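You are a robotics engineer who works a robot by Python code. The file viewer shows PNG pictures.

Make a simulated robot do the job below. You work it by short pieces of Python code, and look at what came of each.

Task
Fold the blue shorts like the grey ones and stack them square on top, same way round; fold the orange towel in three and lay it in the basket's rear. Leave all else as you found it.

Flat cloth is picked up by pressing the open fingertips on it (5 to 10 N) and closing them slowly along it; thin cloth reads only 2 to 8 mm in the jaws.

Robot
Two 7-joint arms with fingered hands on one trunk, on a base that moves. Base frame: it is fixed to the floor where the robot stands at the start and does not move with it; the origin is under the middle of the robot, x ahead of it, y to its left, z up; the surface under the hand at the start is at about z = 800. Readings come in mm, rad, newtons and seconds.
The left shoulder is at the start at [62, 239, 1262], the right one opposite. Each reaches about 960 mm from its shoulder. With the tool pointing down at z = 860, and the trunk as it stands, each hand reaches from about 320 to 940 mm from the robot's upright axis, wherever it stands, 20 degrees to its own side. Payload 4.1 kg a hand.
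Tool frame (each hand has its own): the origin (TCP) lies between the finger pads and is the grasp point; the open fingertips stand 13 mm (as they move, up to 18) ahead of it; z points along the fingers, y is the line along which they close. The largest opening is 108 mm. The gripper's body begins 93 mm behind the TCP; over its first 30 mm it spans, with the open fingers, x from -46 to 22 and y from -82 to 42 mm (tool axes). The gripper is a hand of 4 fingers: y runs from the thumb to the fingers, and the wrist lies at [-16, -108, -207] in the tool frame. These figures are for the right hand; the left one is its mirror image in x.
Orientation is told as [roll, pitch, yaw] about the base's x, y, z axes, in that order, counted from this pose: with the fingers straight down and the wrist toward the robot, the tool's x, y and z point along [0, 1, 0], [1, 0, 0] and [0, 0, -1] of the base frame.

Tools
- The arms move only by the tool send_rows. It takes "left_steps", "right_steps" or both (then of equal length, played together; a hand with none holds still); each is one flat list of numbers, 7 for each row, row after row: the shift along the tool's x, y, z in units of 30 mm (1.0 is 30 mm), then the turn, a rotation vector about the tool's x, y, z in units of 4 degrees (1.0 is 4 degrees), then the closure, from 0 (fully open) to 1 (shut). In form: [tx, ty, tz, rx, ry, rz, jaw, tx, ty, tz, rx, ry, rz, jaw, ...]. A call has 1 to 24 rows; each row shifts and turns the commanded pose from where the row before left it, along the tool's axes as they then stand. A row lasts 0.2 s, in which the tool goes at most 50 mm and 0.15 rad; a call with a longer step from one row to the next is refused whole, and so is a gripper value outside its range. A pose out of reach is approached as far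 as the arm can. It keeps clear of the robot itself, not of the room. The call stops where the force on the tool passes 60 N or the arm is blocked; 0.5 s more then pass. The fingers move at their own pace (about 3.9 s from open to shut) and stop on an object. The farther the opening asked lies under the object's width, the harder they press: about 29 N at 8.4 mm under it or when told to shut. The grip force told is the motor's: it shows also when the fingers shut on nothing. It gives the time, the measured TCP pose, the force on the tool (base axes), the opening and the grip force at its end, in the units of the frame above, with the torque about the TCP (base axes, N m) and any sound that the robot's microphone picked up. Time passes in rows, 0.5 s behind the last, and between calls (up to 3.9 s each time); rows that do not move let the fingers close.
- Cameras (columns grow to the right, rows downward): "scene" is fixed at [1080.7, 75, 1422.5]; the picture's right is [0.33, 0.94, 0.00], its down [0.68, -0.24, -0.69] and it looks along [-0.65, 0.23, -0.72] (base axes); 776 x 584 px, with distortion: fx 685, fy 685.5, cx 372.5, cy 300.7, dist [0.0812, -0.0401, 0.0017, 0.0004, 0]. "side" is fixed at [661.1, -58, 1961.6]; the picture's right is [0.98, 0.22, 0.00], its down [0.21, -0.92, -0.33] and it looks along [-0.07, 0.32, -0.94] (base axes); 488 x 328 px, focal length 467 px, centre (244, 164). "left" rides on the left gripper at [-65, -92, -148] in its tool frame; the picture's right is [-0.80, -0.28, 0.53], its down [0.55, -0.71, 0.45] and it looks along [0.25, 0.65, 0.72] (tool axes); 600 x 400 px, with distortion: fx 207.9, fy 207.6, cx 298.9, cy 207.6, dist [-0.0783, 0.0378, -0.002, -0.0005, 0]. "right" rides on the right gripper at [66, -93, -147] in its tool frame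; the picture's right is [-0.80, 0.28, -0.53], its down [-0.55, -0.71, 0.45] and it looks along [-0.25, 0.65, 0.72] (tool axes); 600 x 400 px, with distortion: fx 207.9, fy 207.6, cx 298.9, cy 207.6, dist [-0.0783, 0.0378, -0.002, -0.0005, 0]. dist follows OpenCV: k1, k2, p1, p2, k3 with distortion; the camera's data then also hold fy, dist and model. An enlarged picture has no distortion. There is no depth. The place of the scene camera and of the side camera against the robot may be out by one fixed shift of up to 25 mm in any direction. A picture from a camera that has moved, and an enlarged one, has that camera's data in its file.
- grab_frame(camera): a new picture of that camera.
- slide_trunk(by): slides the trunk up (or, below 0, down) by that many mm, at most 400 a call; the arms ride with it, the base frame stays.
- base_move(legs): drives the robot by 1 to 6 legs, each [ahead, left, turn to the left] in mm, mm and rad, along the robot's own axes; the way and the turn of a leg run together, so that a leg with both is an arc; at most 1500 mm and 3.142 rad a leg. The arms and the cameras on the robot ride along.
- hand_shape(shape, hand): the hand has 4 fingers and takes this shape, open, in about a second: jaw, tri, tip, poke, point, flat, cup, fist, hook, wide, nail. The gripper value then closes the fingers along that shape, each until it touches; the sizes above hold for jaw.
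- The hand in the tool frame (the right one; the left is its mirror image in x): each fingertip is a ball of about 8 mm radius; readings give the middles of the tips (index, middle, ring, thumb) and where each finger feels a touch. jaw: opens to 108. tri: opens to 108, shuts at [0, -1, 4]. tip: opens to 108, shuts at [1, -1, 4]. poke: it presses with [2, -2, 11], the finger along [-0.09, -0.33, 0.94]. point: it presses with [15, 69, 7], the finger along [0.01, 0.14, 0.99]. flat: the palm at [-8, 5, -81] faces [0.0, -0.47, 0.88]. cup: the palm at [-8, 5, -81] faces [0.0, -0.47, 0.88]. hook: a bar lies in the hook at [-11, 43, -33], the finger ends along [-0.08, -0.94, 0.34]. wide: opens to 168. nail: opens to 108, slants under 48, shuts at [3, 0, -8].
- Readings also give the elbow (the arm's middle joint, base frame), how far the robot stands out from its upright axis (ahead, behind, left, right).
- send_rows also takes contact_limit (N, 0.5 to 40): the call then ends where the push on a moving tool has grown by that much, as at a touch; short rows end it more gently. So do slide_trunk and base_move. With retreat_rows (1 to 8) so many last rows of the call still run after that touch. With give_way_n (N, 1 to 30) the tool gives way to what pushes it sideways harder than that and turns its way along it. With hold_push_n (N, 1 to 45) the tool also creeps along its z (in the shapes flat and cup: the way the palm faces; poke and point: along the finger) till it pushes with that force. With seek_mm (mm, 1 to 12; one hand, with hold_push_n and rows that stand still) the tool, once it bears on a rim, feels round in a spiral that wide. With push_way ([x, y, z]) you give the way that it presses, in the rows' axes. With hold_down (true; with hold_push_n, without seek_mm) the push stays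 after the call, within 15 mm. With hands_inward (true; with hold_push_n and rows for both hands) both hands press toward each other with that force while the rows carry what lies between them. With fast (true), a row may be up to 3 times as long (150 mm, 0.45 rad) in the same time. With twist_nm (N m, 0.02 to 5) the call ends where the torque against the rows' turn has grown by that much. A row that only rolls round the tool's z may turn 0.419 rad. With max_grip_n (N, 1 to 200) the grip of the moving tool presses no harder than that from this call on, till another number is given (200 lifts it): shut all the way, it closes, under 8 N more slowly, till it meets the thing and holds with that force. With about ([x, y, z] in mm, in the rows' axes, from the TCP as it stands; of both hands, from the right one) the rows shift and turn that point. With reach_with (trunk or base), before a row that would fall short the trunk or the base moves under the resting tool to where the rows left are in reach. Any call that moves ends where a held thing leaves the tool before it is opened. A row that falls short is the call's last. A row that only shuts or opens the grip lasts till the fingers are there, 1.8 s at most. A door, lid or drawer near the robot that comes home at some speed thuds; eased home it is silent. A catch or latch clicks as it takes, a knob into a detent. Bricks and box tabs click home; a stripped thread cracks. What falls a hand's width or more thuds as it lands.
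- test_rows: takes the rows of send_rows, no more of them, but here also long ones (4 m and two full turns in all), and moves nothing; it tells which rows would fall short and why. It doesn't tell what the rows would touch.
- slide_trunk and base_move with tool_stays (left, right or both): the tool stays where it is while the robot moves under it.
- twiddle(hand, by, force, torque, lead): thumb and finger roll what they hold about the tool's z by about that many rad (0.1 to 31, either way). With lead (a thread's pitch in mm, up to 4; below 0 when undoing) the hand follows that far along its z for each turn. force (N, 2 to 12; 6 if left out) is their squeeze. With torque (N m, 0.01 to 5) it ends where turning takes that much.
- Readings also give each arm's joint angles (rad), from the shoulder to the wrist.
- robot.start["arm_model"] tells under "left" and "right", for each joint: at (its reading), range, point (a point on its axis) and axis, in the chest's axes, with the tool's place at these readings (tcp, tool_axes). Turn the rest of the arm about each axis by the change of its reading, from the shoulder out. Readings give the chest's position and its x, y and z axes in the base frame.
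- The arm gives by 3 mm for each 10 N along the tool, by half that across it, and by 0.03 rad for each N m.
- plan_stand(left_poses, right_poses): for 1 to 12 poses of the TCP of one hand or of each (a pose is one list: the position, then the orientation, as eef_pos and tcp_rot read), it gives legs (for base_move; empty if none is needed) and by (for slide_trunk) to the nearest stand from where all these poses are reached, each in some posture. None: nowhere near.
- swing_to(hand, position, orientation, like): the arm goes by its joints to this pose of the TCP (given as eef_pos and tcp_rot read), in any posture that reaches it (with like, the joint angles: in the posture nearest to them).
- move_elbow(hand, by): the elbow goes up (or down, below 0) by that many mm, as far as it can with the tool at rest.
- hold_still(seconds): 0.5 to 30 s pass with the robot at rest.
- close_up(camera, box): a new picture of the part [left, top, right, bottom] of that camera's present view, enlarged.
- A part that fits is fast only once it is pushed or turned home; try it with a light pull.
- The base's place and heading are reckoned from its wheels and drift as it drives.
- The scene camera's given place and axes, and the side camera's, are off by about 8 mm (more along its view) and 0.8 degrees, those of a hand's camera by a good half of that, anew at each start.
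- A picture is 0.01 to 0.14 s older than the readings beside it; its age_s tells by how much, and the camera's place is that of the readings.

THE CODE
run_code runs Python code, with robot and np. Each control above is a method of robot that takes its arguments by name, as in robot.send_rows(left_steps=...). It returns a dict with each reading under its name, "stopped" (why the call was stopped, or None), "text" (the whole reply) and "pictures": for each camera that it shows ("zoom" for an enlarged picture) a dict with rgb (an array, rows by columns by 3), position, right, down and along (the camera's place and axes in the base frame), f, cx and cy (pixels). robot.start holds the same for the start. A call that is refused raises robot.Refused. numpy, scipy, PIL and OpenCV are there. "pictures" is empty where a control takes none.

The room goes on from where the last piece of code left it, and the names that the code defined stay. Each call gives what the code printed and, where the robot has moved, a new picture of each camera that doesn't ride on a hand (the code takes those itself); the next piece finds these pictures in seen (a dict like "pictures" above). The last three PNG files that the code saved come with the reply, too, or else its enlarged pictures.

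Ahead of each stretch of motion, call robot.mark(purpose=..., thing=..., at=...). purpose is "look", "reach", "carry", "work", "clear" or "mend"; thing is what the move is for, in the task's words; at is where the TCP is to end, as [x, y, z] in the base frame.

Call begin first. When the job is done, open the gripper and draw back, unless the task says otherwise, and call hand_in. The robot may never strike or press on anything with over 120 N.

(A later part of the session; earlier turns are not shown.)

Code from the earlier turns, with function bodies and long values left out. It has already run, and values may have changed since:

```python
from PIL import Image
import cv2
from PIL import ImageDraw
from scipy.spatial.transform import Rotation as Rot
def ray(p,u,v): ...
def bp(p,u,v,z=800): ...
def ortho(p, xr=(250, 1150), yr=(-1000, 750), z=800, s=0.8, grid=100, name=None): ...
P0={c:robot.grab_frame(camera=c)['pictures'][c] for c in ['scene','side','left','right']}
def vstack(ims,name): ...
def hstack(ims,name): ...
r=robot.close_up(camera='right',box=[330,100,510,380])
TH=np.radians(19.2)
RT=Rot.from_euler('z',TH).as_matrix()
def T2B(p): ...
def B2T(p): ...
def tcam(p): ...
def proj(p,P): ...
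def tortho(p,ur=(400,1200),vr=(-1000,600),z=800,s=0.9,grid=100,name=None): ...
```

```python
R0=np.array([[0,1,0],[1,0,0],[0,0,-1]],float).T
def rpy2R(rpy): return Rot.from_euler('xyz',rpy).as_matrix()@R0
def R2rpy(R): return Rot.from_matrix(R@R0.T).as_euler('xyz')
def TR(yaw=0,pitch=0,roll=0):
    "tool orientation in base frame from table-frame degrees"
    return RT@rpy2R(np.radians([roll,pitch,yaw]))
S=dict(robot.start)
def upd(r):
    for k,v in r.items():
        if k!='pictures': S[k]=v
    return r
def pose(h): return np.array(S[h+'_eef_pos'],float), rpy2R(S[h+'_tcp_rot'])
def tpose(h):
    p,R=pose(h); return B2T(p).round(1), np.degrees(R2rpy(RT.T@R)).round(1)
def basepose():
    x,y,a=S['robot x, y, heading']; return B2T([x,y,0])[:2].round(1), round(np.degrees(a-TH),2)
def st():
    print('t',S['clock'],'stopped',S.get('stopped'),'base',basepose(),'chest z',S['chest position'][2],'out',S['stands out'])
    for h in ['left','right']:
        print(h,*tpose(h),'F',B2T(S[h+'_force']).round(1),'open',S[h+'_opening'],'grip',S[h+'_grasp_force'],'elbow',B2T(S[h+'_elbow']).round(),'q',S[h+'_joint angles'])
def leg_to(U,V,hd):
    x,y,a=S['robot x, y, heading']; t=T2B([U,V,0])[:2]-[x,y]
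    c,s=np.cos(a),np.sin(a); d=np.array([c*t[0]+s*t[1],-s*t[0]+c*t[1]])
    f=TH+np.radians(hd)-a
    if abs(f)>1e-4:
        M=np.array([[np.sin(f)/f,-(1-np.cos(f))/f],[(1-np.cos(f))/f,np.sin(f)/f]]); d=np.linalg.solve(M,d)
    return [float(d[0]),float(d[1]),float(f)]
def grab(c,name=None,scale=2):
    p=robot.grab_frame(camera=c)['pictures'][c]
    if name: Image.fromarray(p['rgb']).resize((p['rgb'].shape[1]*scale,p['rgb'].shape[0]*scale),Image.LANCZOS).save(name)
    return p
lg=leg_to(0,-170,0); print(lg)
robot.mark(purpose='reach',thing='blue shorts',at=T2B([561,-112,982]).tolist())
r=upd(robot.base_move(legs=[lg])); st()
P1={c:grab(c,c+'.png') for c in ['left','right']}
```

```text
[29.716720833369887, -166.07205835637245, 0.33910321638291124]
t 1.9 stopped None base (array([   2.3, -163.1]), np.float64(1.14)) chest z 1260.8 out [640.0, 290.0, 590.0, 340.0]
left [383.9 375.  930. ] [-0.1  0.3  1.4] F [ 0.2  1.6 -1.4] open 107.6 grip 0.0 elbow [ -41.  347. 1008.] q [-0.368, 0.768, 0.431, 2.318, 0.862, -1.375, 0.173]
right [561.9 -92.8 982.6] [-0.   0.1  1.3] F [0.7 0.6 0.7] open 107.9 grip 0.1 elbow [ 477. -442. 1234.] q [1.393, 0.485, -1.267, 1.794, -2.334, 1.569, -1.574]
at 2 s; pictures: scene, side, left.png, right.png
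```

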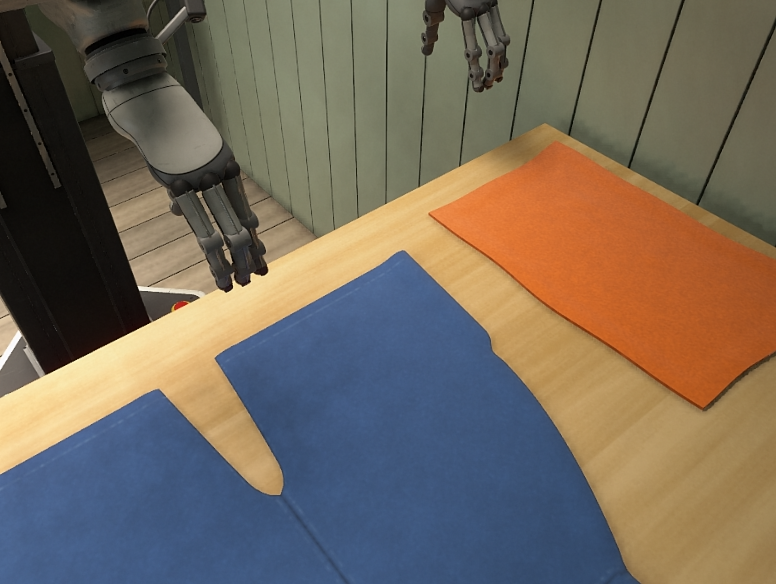

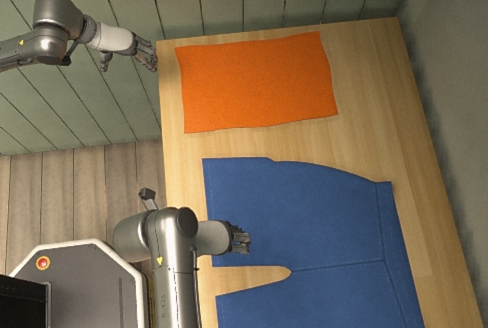

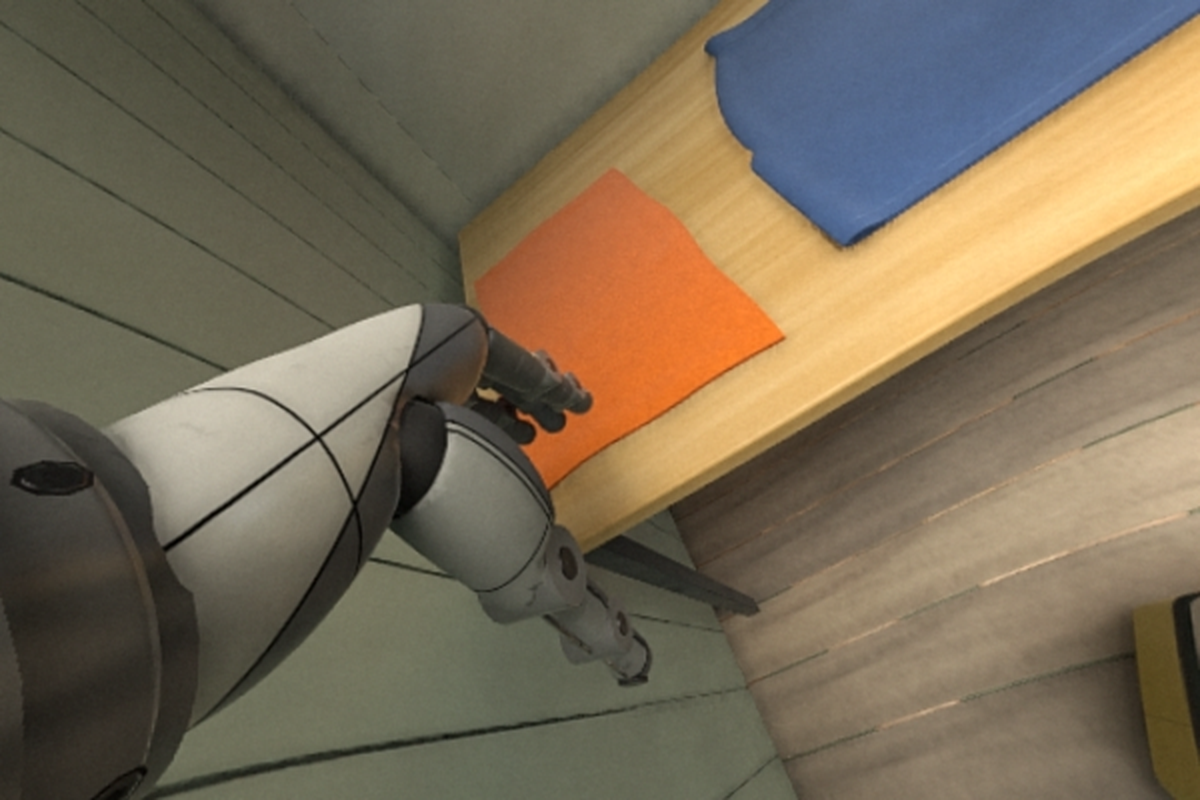

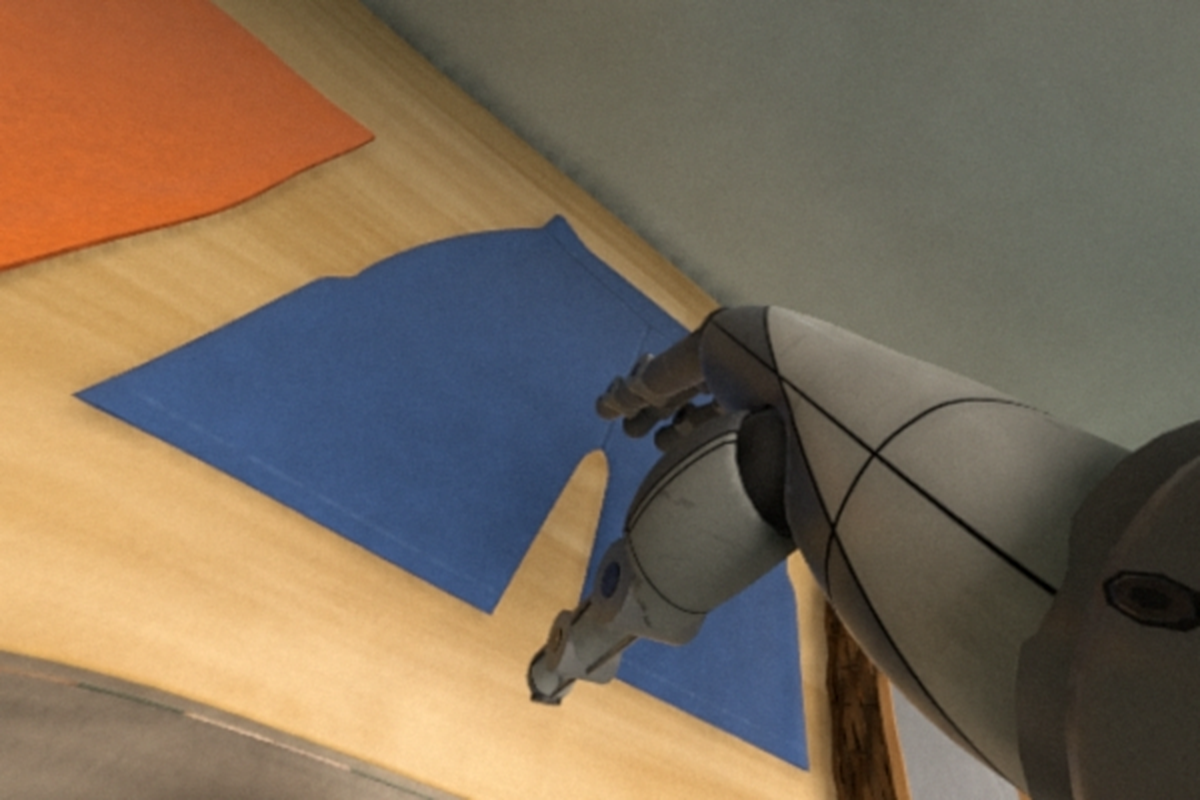

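```python
from scipy.spatial.transform import Slerp
from scipy.interpolate import PchipInterpolator
def rows_from(p0,R0_,poses,jaws):
    rows=[];p=np.array(p0,float);R=R0_
    for (q,Q),j in zip(poses,jaws):
        t=R.T@(q-p)/30; w=np.degrees(Rot.from_matrix(R.T@Q).as_rotvec())/4
        rows+= [float(x) for x in (*t,*w,j)]; p=q;R=Q
    return rows
def path(h,wps,n=None,step=42,astep=0.13,start=None,ease=True):
    """wps: list of (pos_table, Rbase). smooth spline, returns list of base poses"""
    p0,Q0=start if start else pose(h)
    Ps=[p0]+[T2B(w[0]) for w in wps]; Qs=[Q0]+[w[1] for w in wps]
    seg=[max(np.linalg.norm(Ps[i+1]-Ps[i])/step,Rot.from_matrix(Qs[i].T@Qs[i+1]).magnitude()/astep,1e-3) for i in range(len(wps))]
    s=np.r_[0,np.cumsum(seg)]
    if n is None: n=max(1,int(np.ceil(s[-1]*1.15)))
    f=PchipInterpolator(s,np.array(Ps)) if len(wps)>1 else (lambda t: Ps[0]+(Ps[1]-Ps[0])*t/s[-1])
    sl=Slerp(s,Rot.from_matrix(np.array(Qs)))
    # re-parametrise by true length
    tt=np.linspace(0,s[-1],400); PP=np.array([f(t) for t in tt]); QQ=sl(tt)
    dl=np.maximum(np.linalg.norm(np.diff(PP,axis=0),axis=1)/step,(QQ[:-1].inv()*QQ[1:]).magnitude()/astep)+1e-9
    L=np.r_[0,np.cumsum(dl)]
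    w=np.ones(n)
    if ease and n>=5: w[0]=w[-1]=0.6
    u=np.cumsum(w)/w.sum()*L[-1]
    ts=np.clip(np.interp(u,L,tt),0,s[-1])
    return [(np.array(f(t)),sl(t).as_matrix()) for t in ts]
def mk(h,wps,jaw,n=None,**k):
    ps=path(h,wps,n,**k); p0,Q0=k.get('start') or pose(h)
    jaws=jaw if hasattr(jaw,'__len__') else [jaw]*len(ps)
    return rows_from(p0,Q0,ps,jaws)
def nrows(h,wps,**k): return len(path(h,wps,**k))
tortho(P1['left'],ur=(-300,1100),vr=(-1200,700),z=0,s=0.6,name='fl.png')
rr=mk('right',[([640,-660,1090],TR(0))],0)
print(len(rr)//7); print(robot.test_rows(right_steps=rr)['text'])
```

```text
16
every row is in reach
right fingertips at the last pose, as now bent (base frame): [[874.0, -385.0, 1088.0], [882.0, -403.0, 1088.0], [887.0, -420.0, 1092.0], [764.0, -440.0, 1090.0]]
at 2 s; pictures: scene, side, fl.png
```

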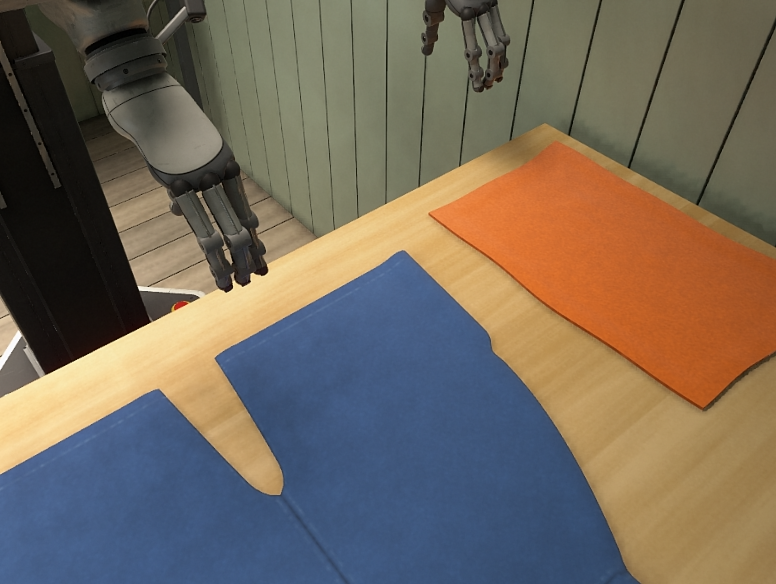

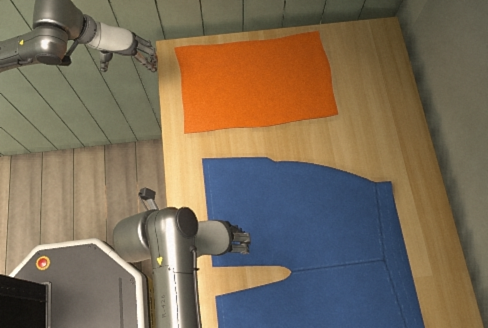

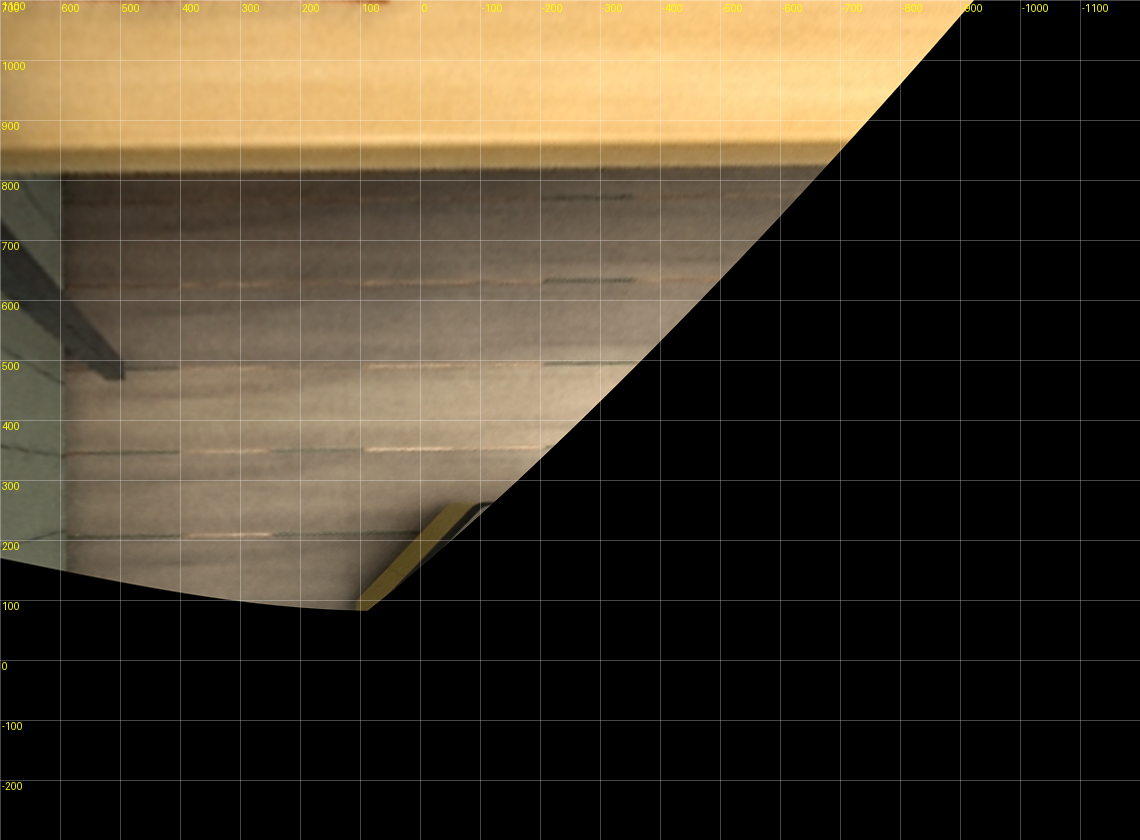

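```python
robot.mark(purpose='look',thing='grey shorts in the basket',at=T2B([640,-660,1090]).tolist())
r=upd(robot.send_rows(right_steps=rr)); st()
P2=grab('right','right.png')
tortho(P2,ur=(400,1200),vr=(-1100,-200),z=820,s=1.3,name='o.png')
```

```text
t 6.2 stopped None base (array([   2.2, -163. ]), np.float64(1.14)) chest z 1260.9 out [710.0, 290.0, 590.0, 670.0]
left [383.5 374.9 930.2] [-0.1  0.3  1.4] F [-0.3  0.6 -1. ] open 107.6 grip 0.1 elbow [ -41.  348. 1008.] q [-0.367, 0.77, 0.431, 2.313, 0.864, -1.374, 0.171]
right [ 637.8 -660.6 1092. ] [0.1 0.2 0.1] F [0.3 0.1 0.5] open 107.9 grip 0.1 elbow [ 209. -758. 1339.] q [1.054, 1.651, -1.129, 1.522, -1.496, 0.824, -2.944]
at 6 s; pictures: scene, side, right.png, o.png
```

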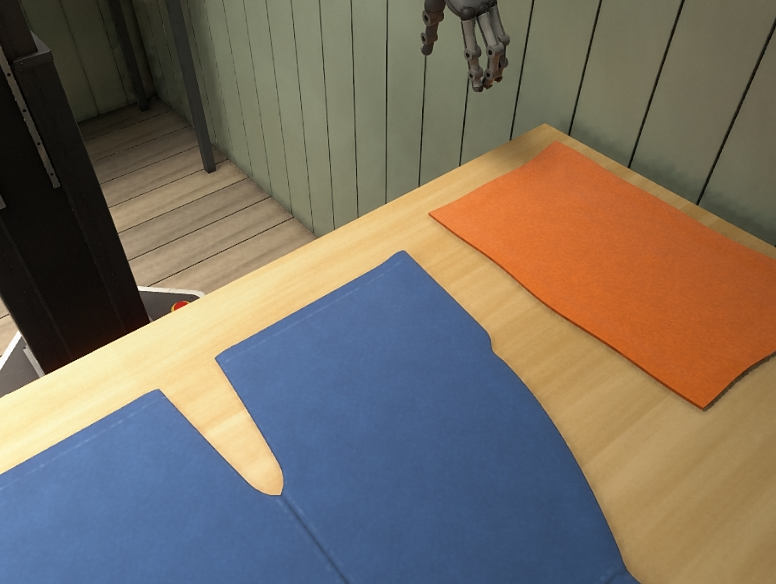

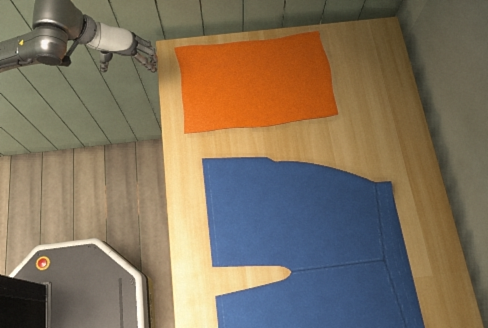

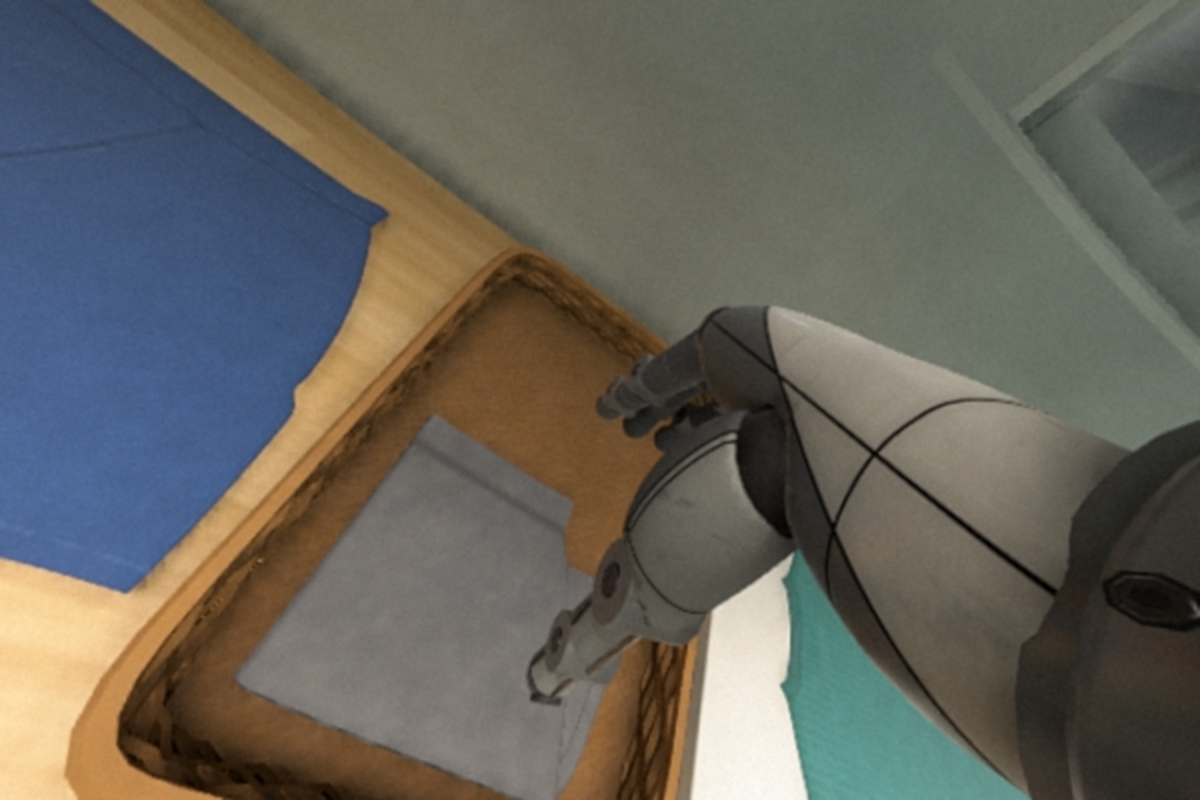

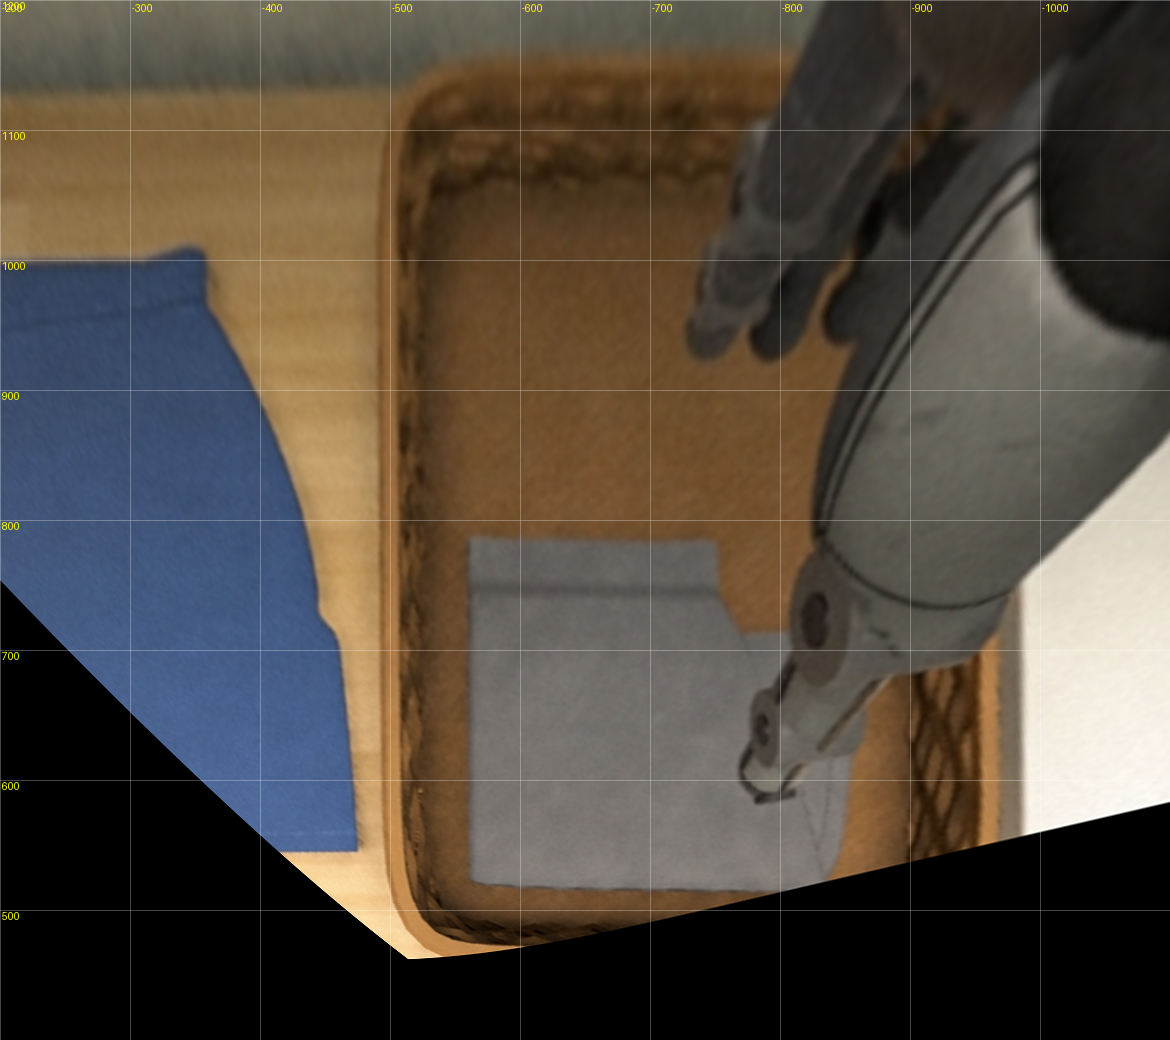

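```python
def zoom(c,box,name=None):
    p=robot.close_up(camera=c,box=box)['pictures']['zoom']
    if name: Image.fromarray(p['rgb']).save(name)
    return p
def enh(p,name,lo=60,hi=170,sc=2):
    a=np.clip((p['rgb'].astype(float)-lo)/(hi-lo),0,1)*255
    I=Image.fromarray(a.astype(np.uint8)); I=I.resize((I.width*sc,I.height*sc),Image.LANCZOS); I.save(name)
Z1=zoom('right',[100,195,340,400]); enh(Z1,'z1.png',40,190)
Z2=zoom('right',[240,230,340,320]); enh(Z2,'z2.png',40,190)
Z3=zoom('right',[240,320,340,400]); enh(Z3,'z3.png',40,190)
print(Z1['rgb'].shape,{k:v for k,v in Z1.items() if k!='rgb'})
```

```text
(396, 600, 3) {'position': array([ 710.4, -382.8, 1238.1]), 'right': array([ 0.5321, -0.6595,  0.531 ]), 'down': array([-0.4861, -0.7514, -0.4462]), 'along': array([ 0.6932, -0.0208, -0.7204]), 'f': 383.1, 'cx': 450.9, 'cy': 23.3, 'age_s': 0.119}
at 6 s; pictures: z1.png, z2.png, z3.png
```

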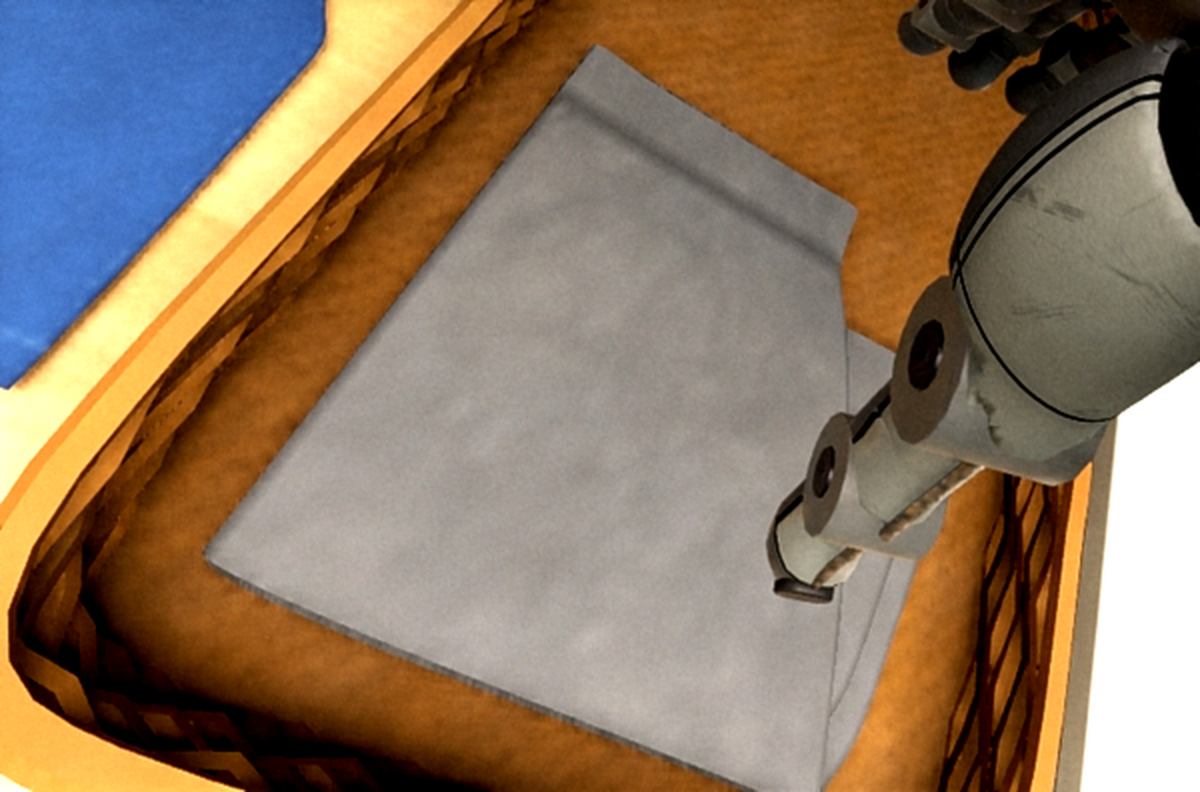

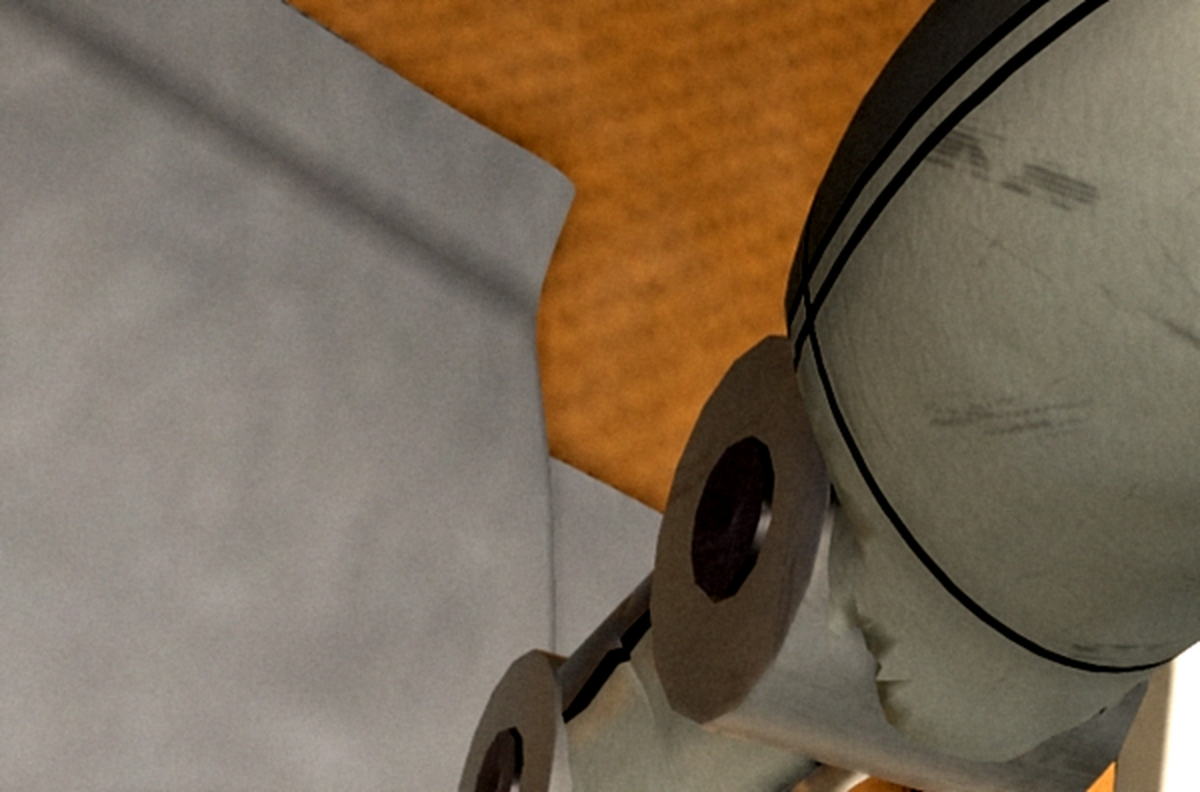

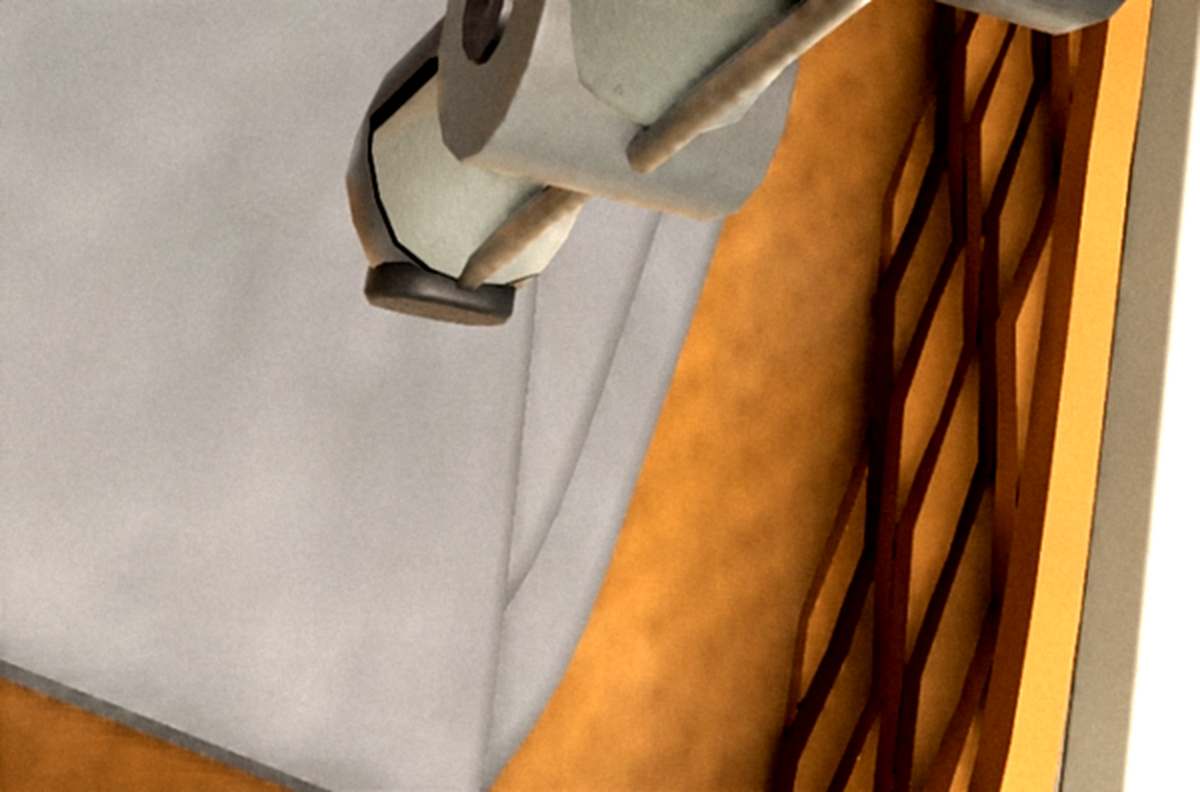

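```python
a=zoom('scene',[340,220,520,360]); b=zoom('scene',[640,320,776,425]); 
c=zoom('right',[150,80,220,130]); d=zoom('left',[390,90,460,140]); e=zoom('left',[330,0,400,50]); f=zoom('right',[30,260,100,310])
I=lambda p:Image.fromarray(p['rgb'])
hstack([I(a),I(b)],'z1.png'); hstack([I(c),I(f)],'z2.png'); hstack([I(d),I(e)],'z3.png')
```

```text
at 6 s; pictures: z1.png, z2.png, z3.png
```

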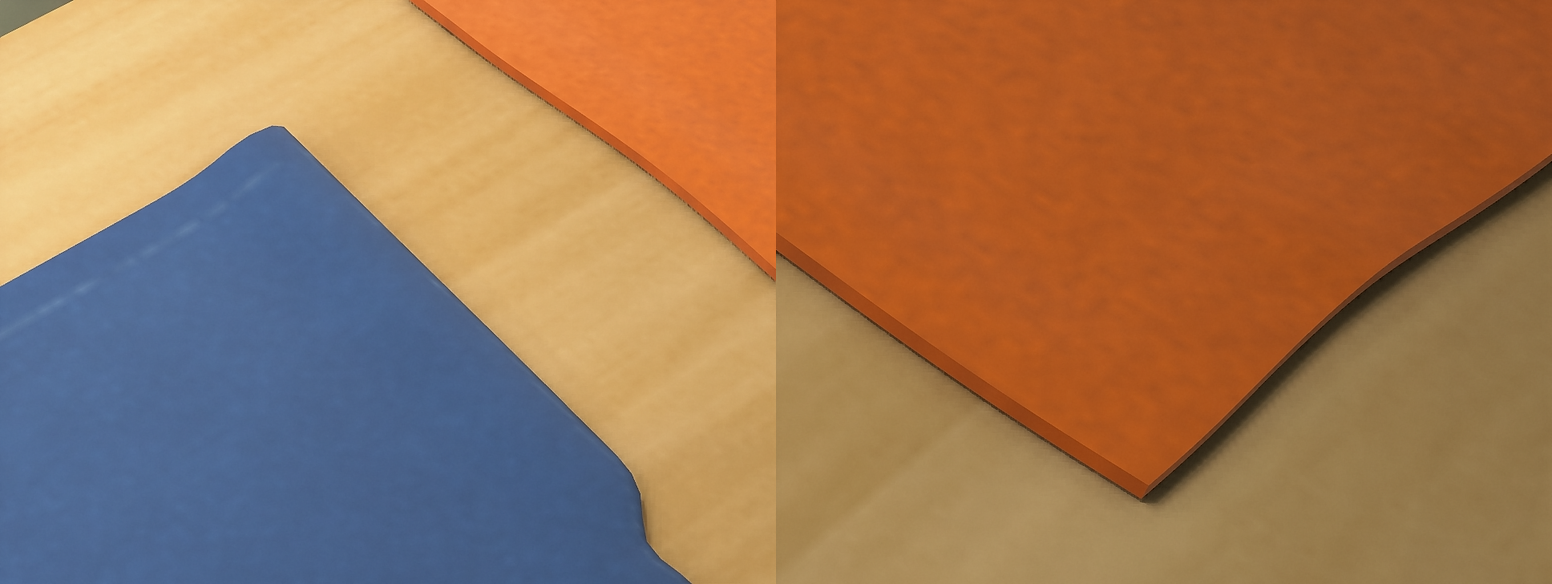

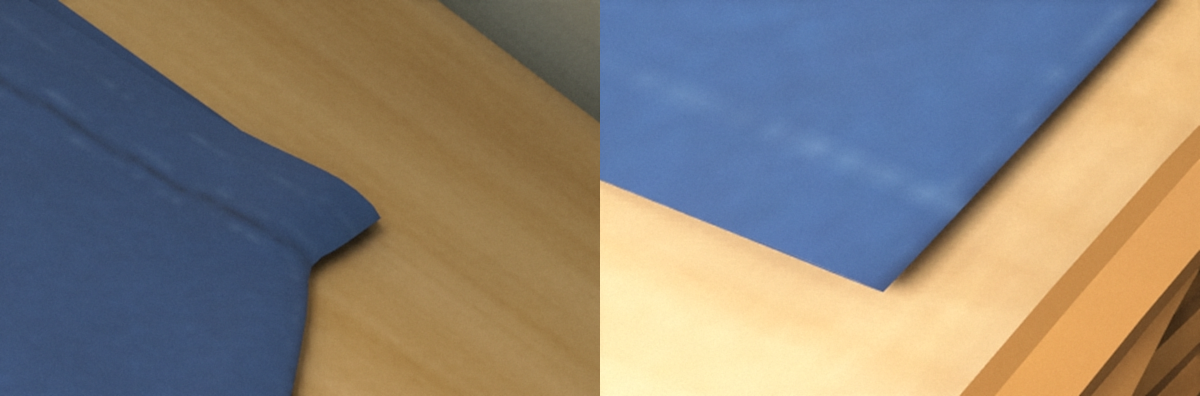

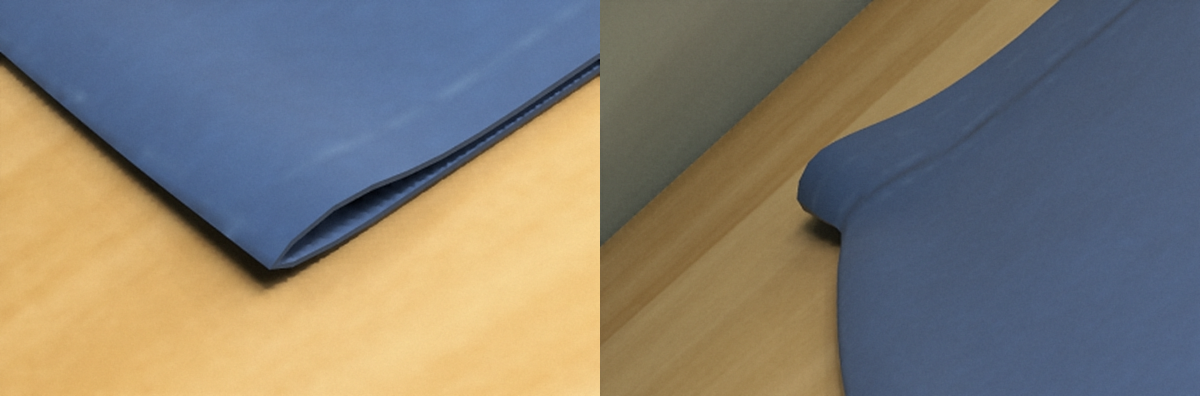

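```python
from scipy.optimize import least_squares
AM=robot.start['arm_model']
def rodr(a,t):
    K=np.array([[0,-a[2],a[1]],[a[2],0,-a[0]],[-a[1],a[0],0]]); return np.eye(3)+np.sin(t)*K+(1-np.cos(t))*K@K
AMn={h:dict(at=np.array(AM[h]['at']),pt=np.array(AM[h]['point']),ax=np.array(AM[h]['axis'])/np.linalg.norm(AM[h]['axis'],axis=1)[:,None],tcp=np.array(AM[h]['tcp']),R=np.array(AM[h]['tool_axes']).T,rg=np.array(AM[h]['range'])) for h in AM}
def fk(h,q):
    m=AMn[h]; R=np.eye(3); t=np.zeros(3); pts=[];axs=[]
    for i in range(7):
        pts.append(R@m['pt'][i]+t); axs.append(R@m['ax'][i])
        Ri=rodr(m['ax'][i],q[i]-m['at'][i]); t=t+R@(m['pt'][i]-Ri@m['pt'][i]); R=R@Ri
    return R@m['tcp']+t, R@m['R'], np.array(pts), np.array(axs)
def chest():
    return np.array(S['chest position']), np.array(S['chest axes']).T
for h in AM:
    c,C=chest(); p,R,pts,_=fk(h,S[h+'_joint angles'])
    print(h,(C@p+c).round(1),S[h+'_eef_pos'],(pts@C.T+c).round()[[1,3,5]],S[h+'_elbow'])
# basket geometry: stereo of rim/corners from P0, P1, P2 later; rough rim height now
for z in (850,860,870,880):
    print(z,[B2T(bp(P2,u/2,v/2,z)).round()[:2] for u,v in [(70,735),(300,460),(500,255),(620,305),(700,690)]], [B2T(bp(P1['right'],u/2,v/2,z)).round()[:2] for u,v in [(888,690),(905,790)]])
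print([B2T(bp(P1['right'],u/2,v/2,800)).round()[:2] for u,v in [(828,620),(832,790)]])
zz=zoom('right',[0,300,150,400],'z1.png'); zz=zoom('right',[210,100,360,200],'z2.png')
```

```text
left [236.7 477.7 932.5] [238.9, 480.2, 930.2] [[  30.   90. 1263.]
 [-153.  313. 1009.]
 [ 130.  455. 1140.]] [-153.0, 315.0, 1008.0]
right [ 817.6 -417.5 1093.3] [819.6, -414.1, 1092.0] [[ 221. -346. 1271.]
 [ 446. -651. 1338.]
 [ 721. -469. 1300.]] [446.1, -647.0, 1339.0]
850 [array([ 488., -520.]), array([ 664., -502.]), array([1039., -505.]), array([1122., -693.]), array([ 648., -956.])] [array([ 638., -554.]), array([ 556., -554.])]
860 [array([ 489., -522.]), array([ 661., -504.]), array([1026., -507.]), array([1107., -690.]), array([ 645., -946.])] [array([ 632., -535.]), array([ 553., -535.])]
870 [array([ 491., -524.]), array([ 658., -506.]), array([1013., -509.]), array([1092., -688.]), array([ 642., -937.])] [array([ 626., -516.]), array([ 550., -516.])]
880 [array([ 492., -526.]), array([ 655., -509.]), array([1000., -512.]), array([1077., -685.]), array([ 640., -928.])] [array([ 620., -497.]), array([ 546., -497.])]
[array([ 708., -530.]), array([ 537., -520.])]
at 6 s; pictures: z1.png, z2.png
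```

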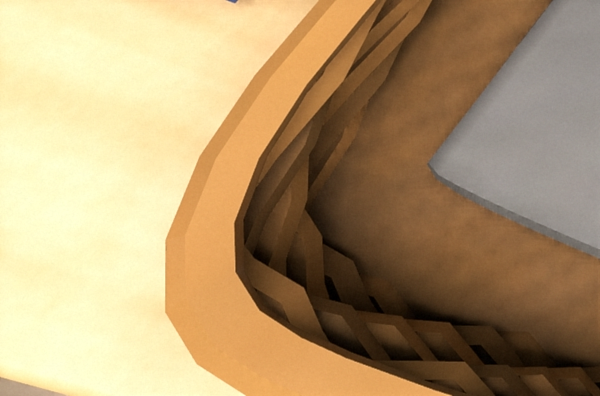

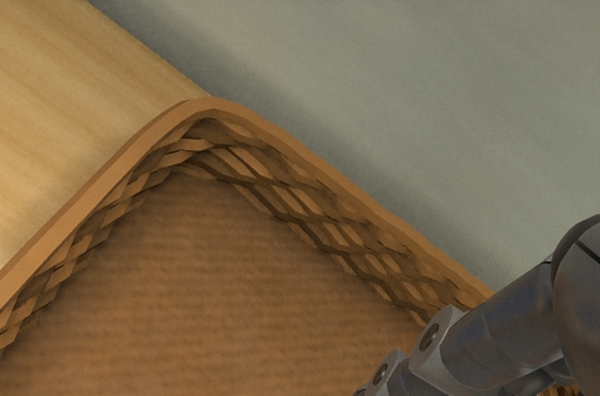

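```python
import time
def Rz(d): return Rot.from_euler('z',d,degrees=True).as_matrix()
def Rx(d): return Rot.from_euler('x',d,degrees=True).as_matrix()
def Ry(d): return Rot.from_euler('y',d,degrees=True).as_matrix()
def ORI(yaw=0,rollU=0,pitchV=0):
    "yaw first, then tilt about table U (fingers to left +), then about V (fingers away +)"
    return RT@Ry(-pitchV)@Rx(rollU)@Rz(yaw)@R0
def virt(stand):
    "map world poses for a planned stand (U,V,hd,chest z) to equivalent poses for the present stand"
    x,y,a=S['robot x, y, heading']; b=T2B([stand[0],stand[1],0]); f=TH+np.radians(stand[2])
    M=Rz(np.degrees(a-f)); dz=S['chest position'][2]-stand[3]
    return lambda p,R:(M@(p-b)+np.array([x,y,dz]),M@R)
def vtest(stand,L,Rr,jaw=0.5):
    g=virt(stand); kw={}
    for h,W in (('left',L),('right',Rr)):
        if W is None: continue
        ps=[g(T2B(p),R) for p,R in W]
        kw[h+'_steps']=rows_from(*pose(h),ps,[jaw]*len(ps))
    try: return robot.test_rows(**kw)
    except robot.Refused as e: return {'text':'REFUSED '+str(e)}
VC=-157
def fold1(U,r,yaw,roll,k=0.9,n=8,yaw2=None):
    W=[([U,VC+r,900],ORI(yaw)),([U,VC+r,813],ORI(yaw))]
    for i in range(1,n+1):
        f=np.pi*i/n
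        W.append(([U,VC+r*np.cos(f),813+25*i/n+k*r*np.sin(f)],ORI(yaw if yaw2 is None else yaw+(yaw2-yaw)*i/n,roll*i/n)))
    return W
t=time.time()
r=vtest((250,-180,-20,1262),fold1(995,185,-25,45),fold1(572,303,35,50))
print(r.keys()); print(r['text'],time.time()-t)
```

```text
dict_keys(['stopped', 'text', 'right hand would fall short', 'left fingertips at the last pose, as now bent (base frame)', 'right fingertips at the last pose, as now bent (base frame)', 'pictures'])
right hand would fall short: row 1, 2, 3, 4 (row 1: the arm would meet the robot's body; short by 124.0 mm and 0.105 rad; another posture of the arm reaches the last pose; with reach_with the robot looks for a place from which the rows are in reach)
left fingertips at the last pose, as now bent (base frame): [[780.0, 222.0, 811.0], [779.0, 236.0, 824.0], [780.0, 248.0, 838.0], [672.0, 189.0, 859.0]]
right fingertips at the last pose, as now bent (base frame): [[499.0, -105.0, 865.0], [515.0, -105.0, 853.0], [531.0, -108.0, 845.0], [466.0, -206.0, 802.0]] 4.6114654541015625
at 6 s; pictures: scene, side
```

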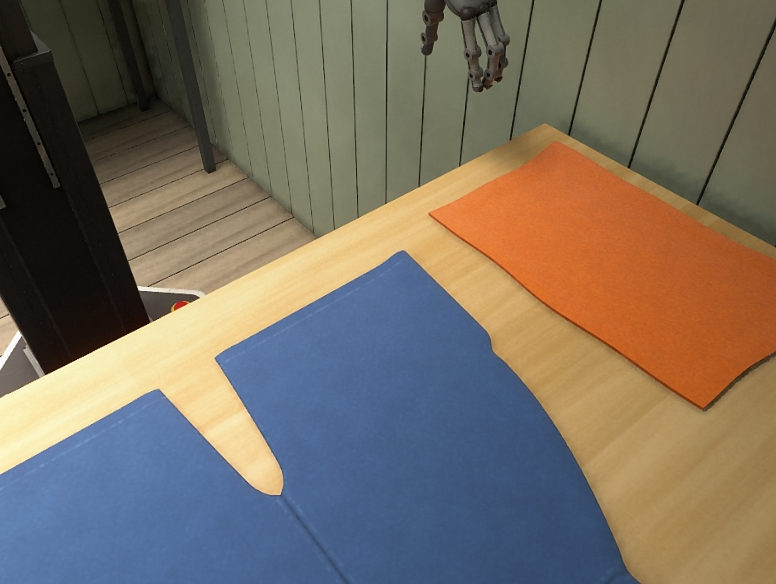

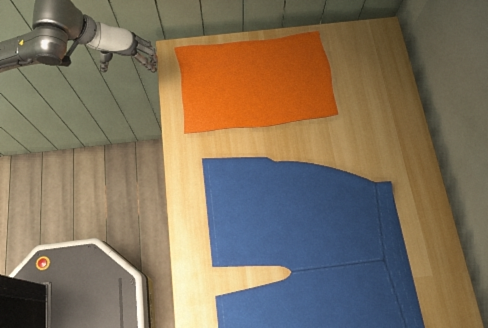

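```python
import datetime; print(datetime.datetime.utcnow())
def short(r): 
    t=[l for l in r['text'].split('\n') if 'fingertips' not in l]
    return ' | '.join(x.replace('with reach_with the robot looks for a place from which the rows are in reach','') for x in t)
for stand,yl,yr in [((230,-120,0,1262),-20,45),((200,-100,-10,1200),-20,45),((230,-60,-15,1262),-25,50),((230,-160,0,1262),-20,60)]:
    print(stand,yl,yr,short(vtest(stand,fold1(995,185,yl,40),fold1(572,303,yr,50))))
for stand,yl,yr in [((250,-350,25,1262),-30,30),((230,-250,10,1262),-40,30),((250,-420,40,1262),-20,40)]:
    print('A2',stand,yl,yr,short(vtest(stand,fold1(572,303,yl,40),fold1(995,185,yr,50))))
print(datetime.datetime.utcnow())
```

```text
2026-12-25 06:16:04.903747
(230, -120, 0, 1262) -20 45 left hand would fall short: row 8, 9, 10 (row 8: the arm would meet the other arm; short by 66.0 mm and 0.07 rad; no clear posture reaches the last pose from here; it does with the base 141.0 mm ahead and -141.0 to the left; ) | right hand would fall short: row 6, 7, 8, 9, 10 (row 6: joint 4 at its end (1 is at the shoulder); short by 105.0 mm and 0.087 rad; another posture of the arm reaches the last pose; )
(200, -100, -10, 1200) -20 45 left hand would fall short: row 8, 9, 10 (row 8: the arm is stretched; short by 7.0 mm and 0.017 rad; no clear posture reaches the last pose from here; it does with the base 200.0 mm ahead and 0.0 to the left; ) | right hand would fall short: row 8, 9, 10 (row 8: joint 7 at its end (1 is at the shoulder); short by 101.0 mm and 0.087 rad; another posture of the arm reaches the last pose; )
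(230, -60, -15, 1262) -25 50 left hand would fall short: row 9, 10 (row 9: the arm is stretched; short by 61.0 mm and 0.07 rad; no clear posture reaches the last pose from here; it does with the base 200.0 mm ahead and 0.0 to the left; )
(230, -160, 0, 1262) -20 60 left hand would fall short: row 9, 10 (row 9: the arm is stretched; short by 65.0 mm and 0.087 rad; no clear posture reaches the last pose from here; it does with the base 71.0 mm ahead and -71.0 to the left and the trunk moved by -150.0; ) | right hand would fall short: row 7 (row 7: joint 4, 7 at its end (1 is at the shoulder); short by 17.0 mm and 0.017 rad; another posture of the arm reaches the last pose; )
A2 (250, -350, 25, 1262) -30 30 left hand would fall short: row 4, 5, 6, 7, 8, 9, 10 (row 4: joint 4, 6 at its end (1 is at the shoulder); short by 15.0 mm and 0.017 rad; no clear posture reaches the last pose from here; it does with the base -71.0 mm ahead and -71.0 to the left; it does with the tool turned by [-0.297, -0.332, -0.297] rad about the base axes; ) | right hand would fall short: row 2 (row 2: joint 4 at its end (1 is at the shoulder); short by 33.0 mm and 0.0 rad; another posture of the arm reaches the last pose; )
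A2 (230, -250, 10, 1262) -40 30 left hand would fall short: row 4, 5, 6, 7, 8, 9, 10 (row 4: joint 3, 4 at its end (1 is at the shoulder); short by 72.0 mm and 0.07 rad; no clear posture reaches the last pose from here; it does with the base -71.0 mm ahead and -71.0 to the left; it does with the tool turned by [-0.279, -0.367, -0.262] rad about the base axes; ) | right hand would fall short: row 2, 3, 8, 9, 10 (row 2: joint 4, 7 at its end (1 is at the shoulder); short by 77.0 mm and 0.017 rad; another posture of the arm reaches the last pose; )
A2 (250, -420, 40, 1262) -20 40 left hand would fall short: row 6, 7, 8, 9, 10 (row 6: joint 4, 6 at its end (1 is at the shoulder); short by 98.0 mm and 0.07 rad; the last pose is in reach with the trunk moved by -650.0 mm; )
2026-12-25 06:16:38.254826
at 6 s; pictures: scene, side
```

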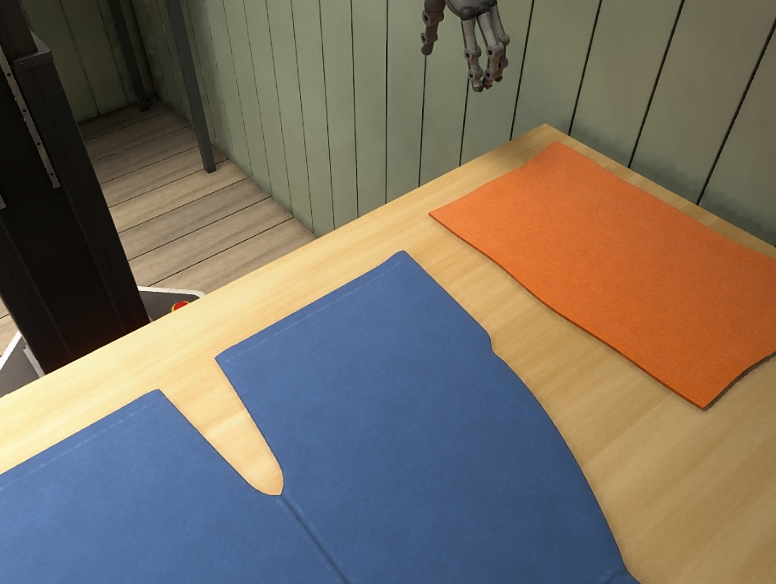

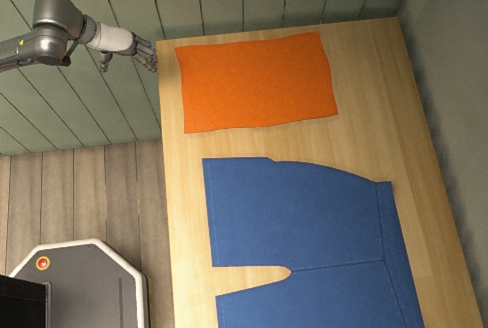

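```python
for stand,yl,rl,yr in [((270,-70,-18,1262),-35,35,50),((280,-40,-25,1262),-35,35,50),((270,-90,-15,1262),-35,35,55),((260,-60,-22,1220),-35,35,50),((300,-20,-25,1262),-35,35,55),((250,-80,-20,1262),-35,30,55)]:
    print(stand,yl,yr,short(vtest(stand,fold1(995,185,yl,rl),fold1(572,303,yr,50))))
```

```text
(270, -70, -18, 1262) -35 50 left hand would fall short: row 10 (row 10: the arm is stretched; short by 35.0 mm and 0.035 rad; the last pose is in reach with the trunk moved by -100.0 mm; ) | right hand would fall short: row 4, 5, 6, 7, 8 (row 4: the arm would meet the robot's body; short by 85.0 mm and 0.087 rad; another posture of the arm reaches the last pose; )
(280, -40, -25, 1262) -35 50 left hand would fall short: row 10 (row 10: the arm is stretched; short by 15.0 mm and 0.017 rad; the last pose is in reach with the trunk moved by -50.0 mm; ) | right hand would fall short: row 1, 2, 3, 4, 7, 8, 9, 10 (row 1: the arm would meet the robot's body; short by 155.0 mm and 0.227 rad; another posture of the arm reaches the last pose; )
(270, -90, -15, 1262) -35 55 left hand would fall short: row 10 (row 10: the arm is stretched; short by 35.0 mm and 0.035 rad; the last pose is in reach with the trunk moved by -100.0 mm; ) | right hand would fall short: row 7 (row 7: joint 7 at its end (1 is at the shoulder); short by 53.0 mm and 0.052 rad; another posture of the arm reaches the last pose; )
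(260, -60, -22, 1220) -35 50 left hand would fall short: row 10 (row 10: the arm is stretched; short by 16.0 mm and 0.017 rad; the last pose is in reach with the trunk moved by -50.0 mm; ) | right hand would fall short: row 1, 2, 3, 4, 7, 8, 9, 10 (row 1: the arm would meet the robot's body; short by 101.0 mm and 0.14 rad; another posture of the arm reaches the last pose; )
(300, -20, -25, 1262) -35 55 left hand would fall short: row 10 (row 10: the arm is stretched; short by 18.0 mm and 0.017 rad; the last pose is in reach with the trunk moved by -50.0 mm; ) | right hand would fall short: row 1, 2, 3, 4, 7, 8, 9, 10 (row 1: the arm would meet the robot's body; short by 161.0 mm and 0.244 rad; another posture of the arm reaches the last pose; )
(250, -80, -20, 1262) -35 55 left hand would fall short: row 10 (row 10: the arm is stretched; short by 9.0 mm and 0.017 rad; the last pose is in reach with the trunk moved by -50.0 mm; )
at 6 s; pictures: scene, side
```

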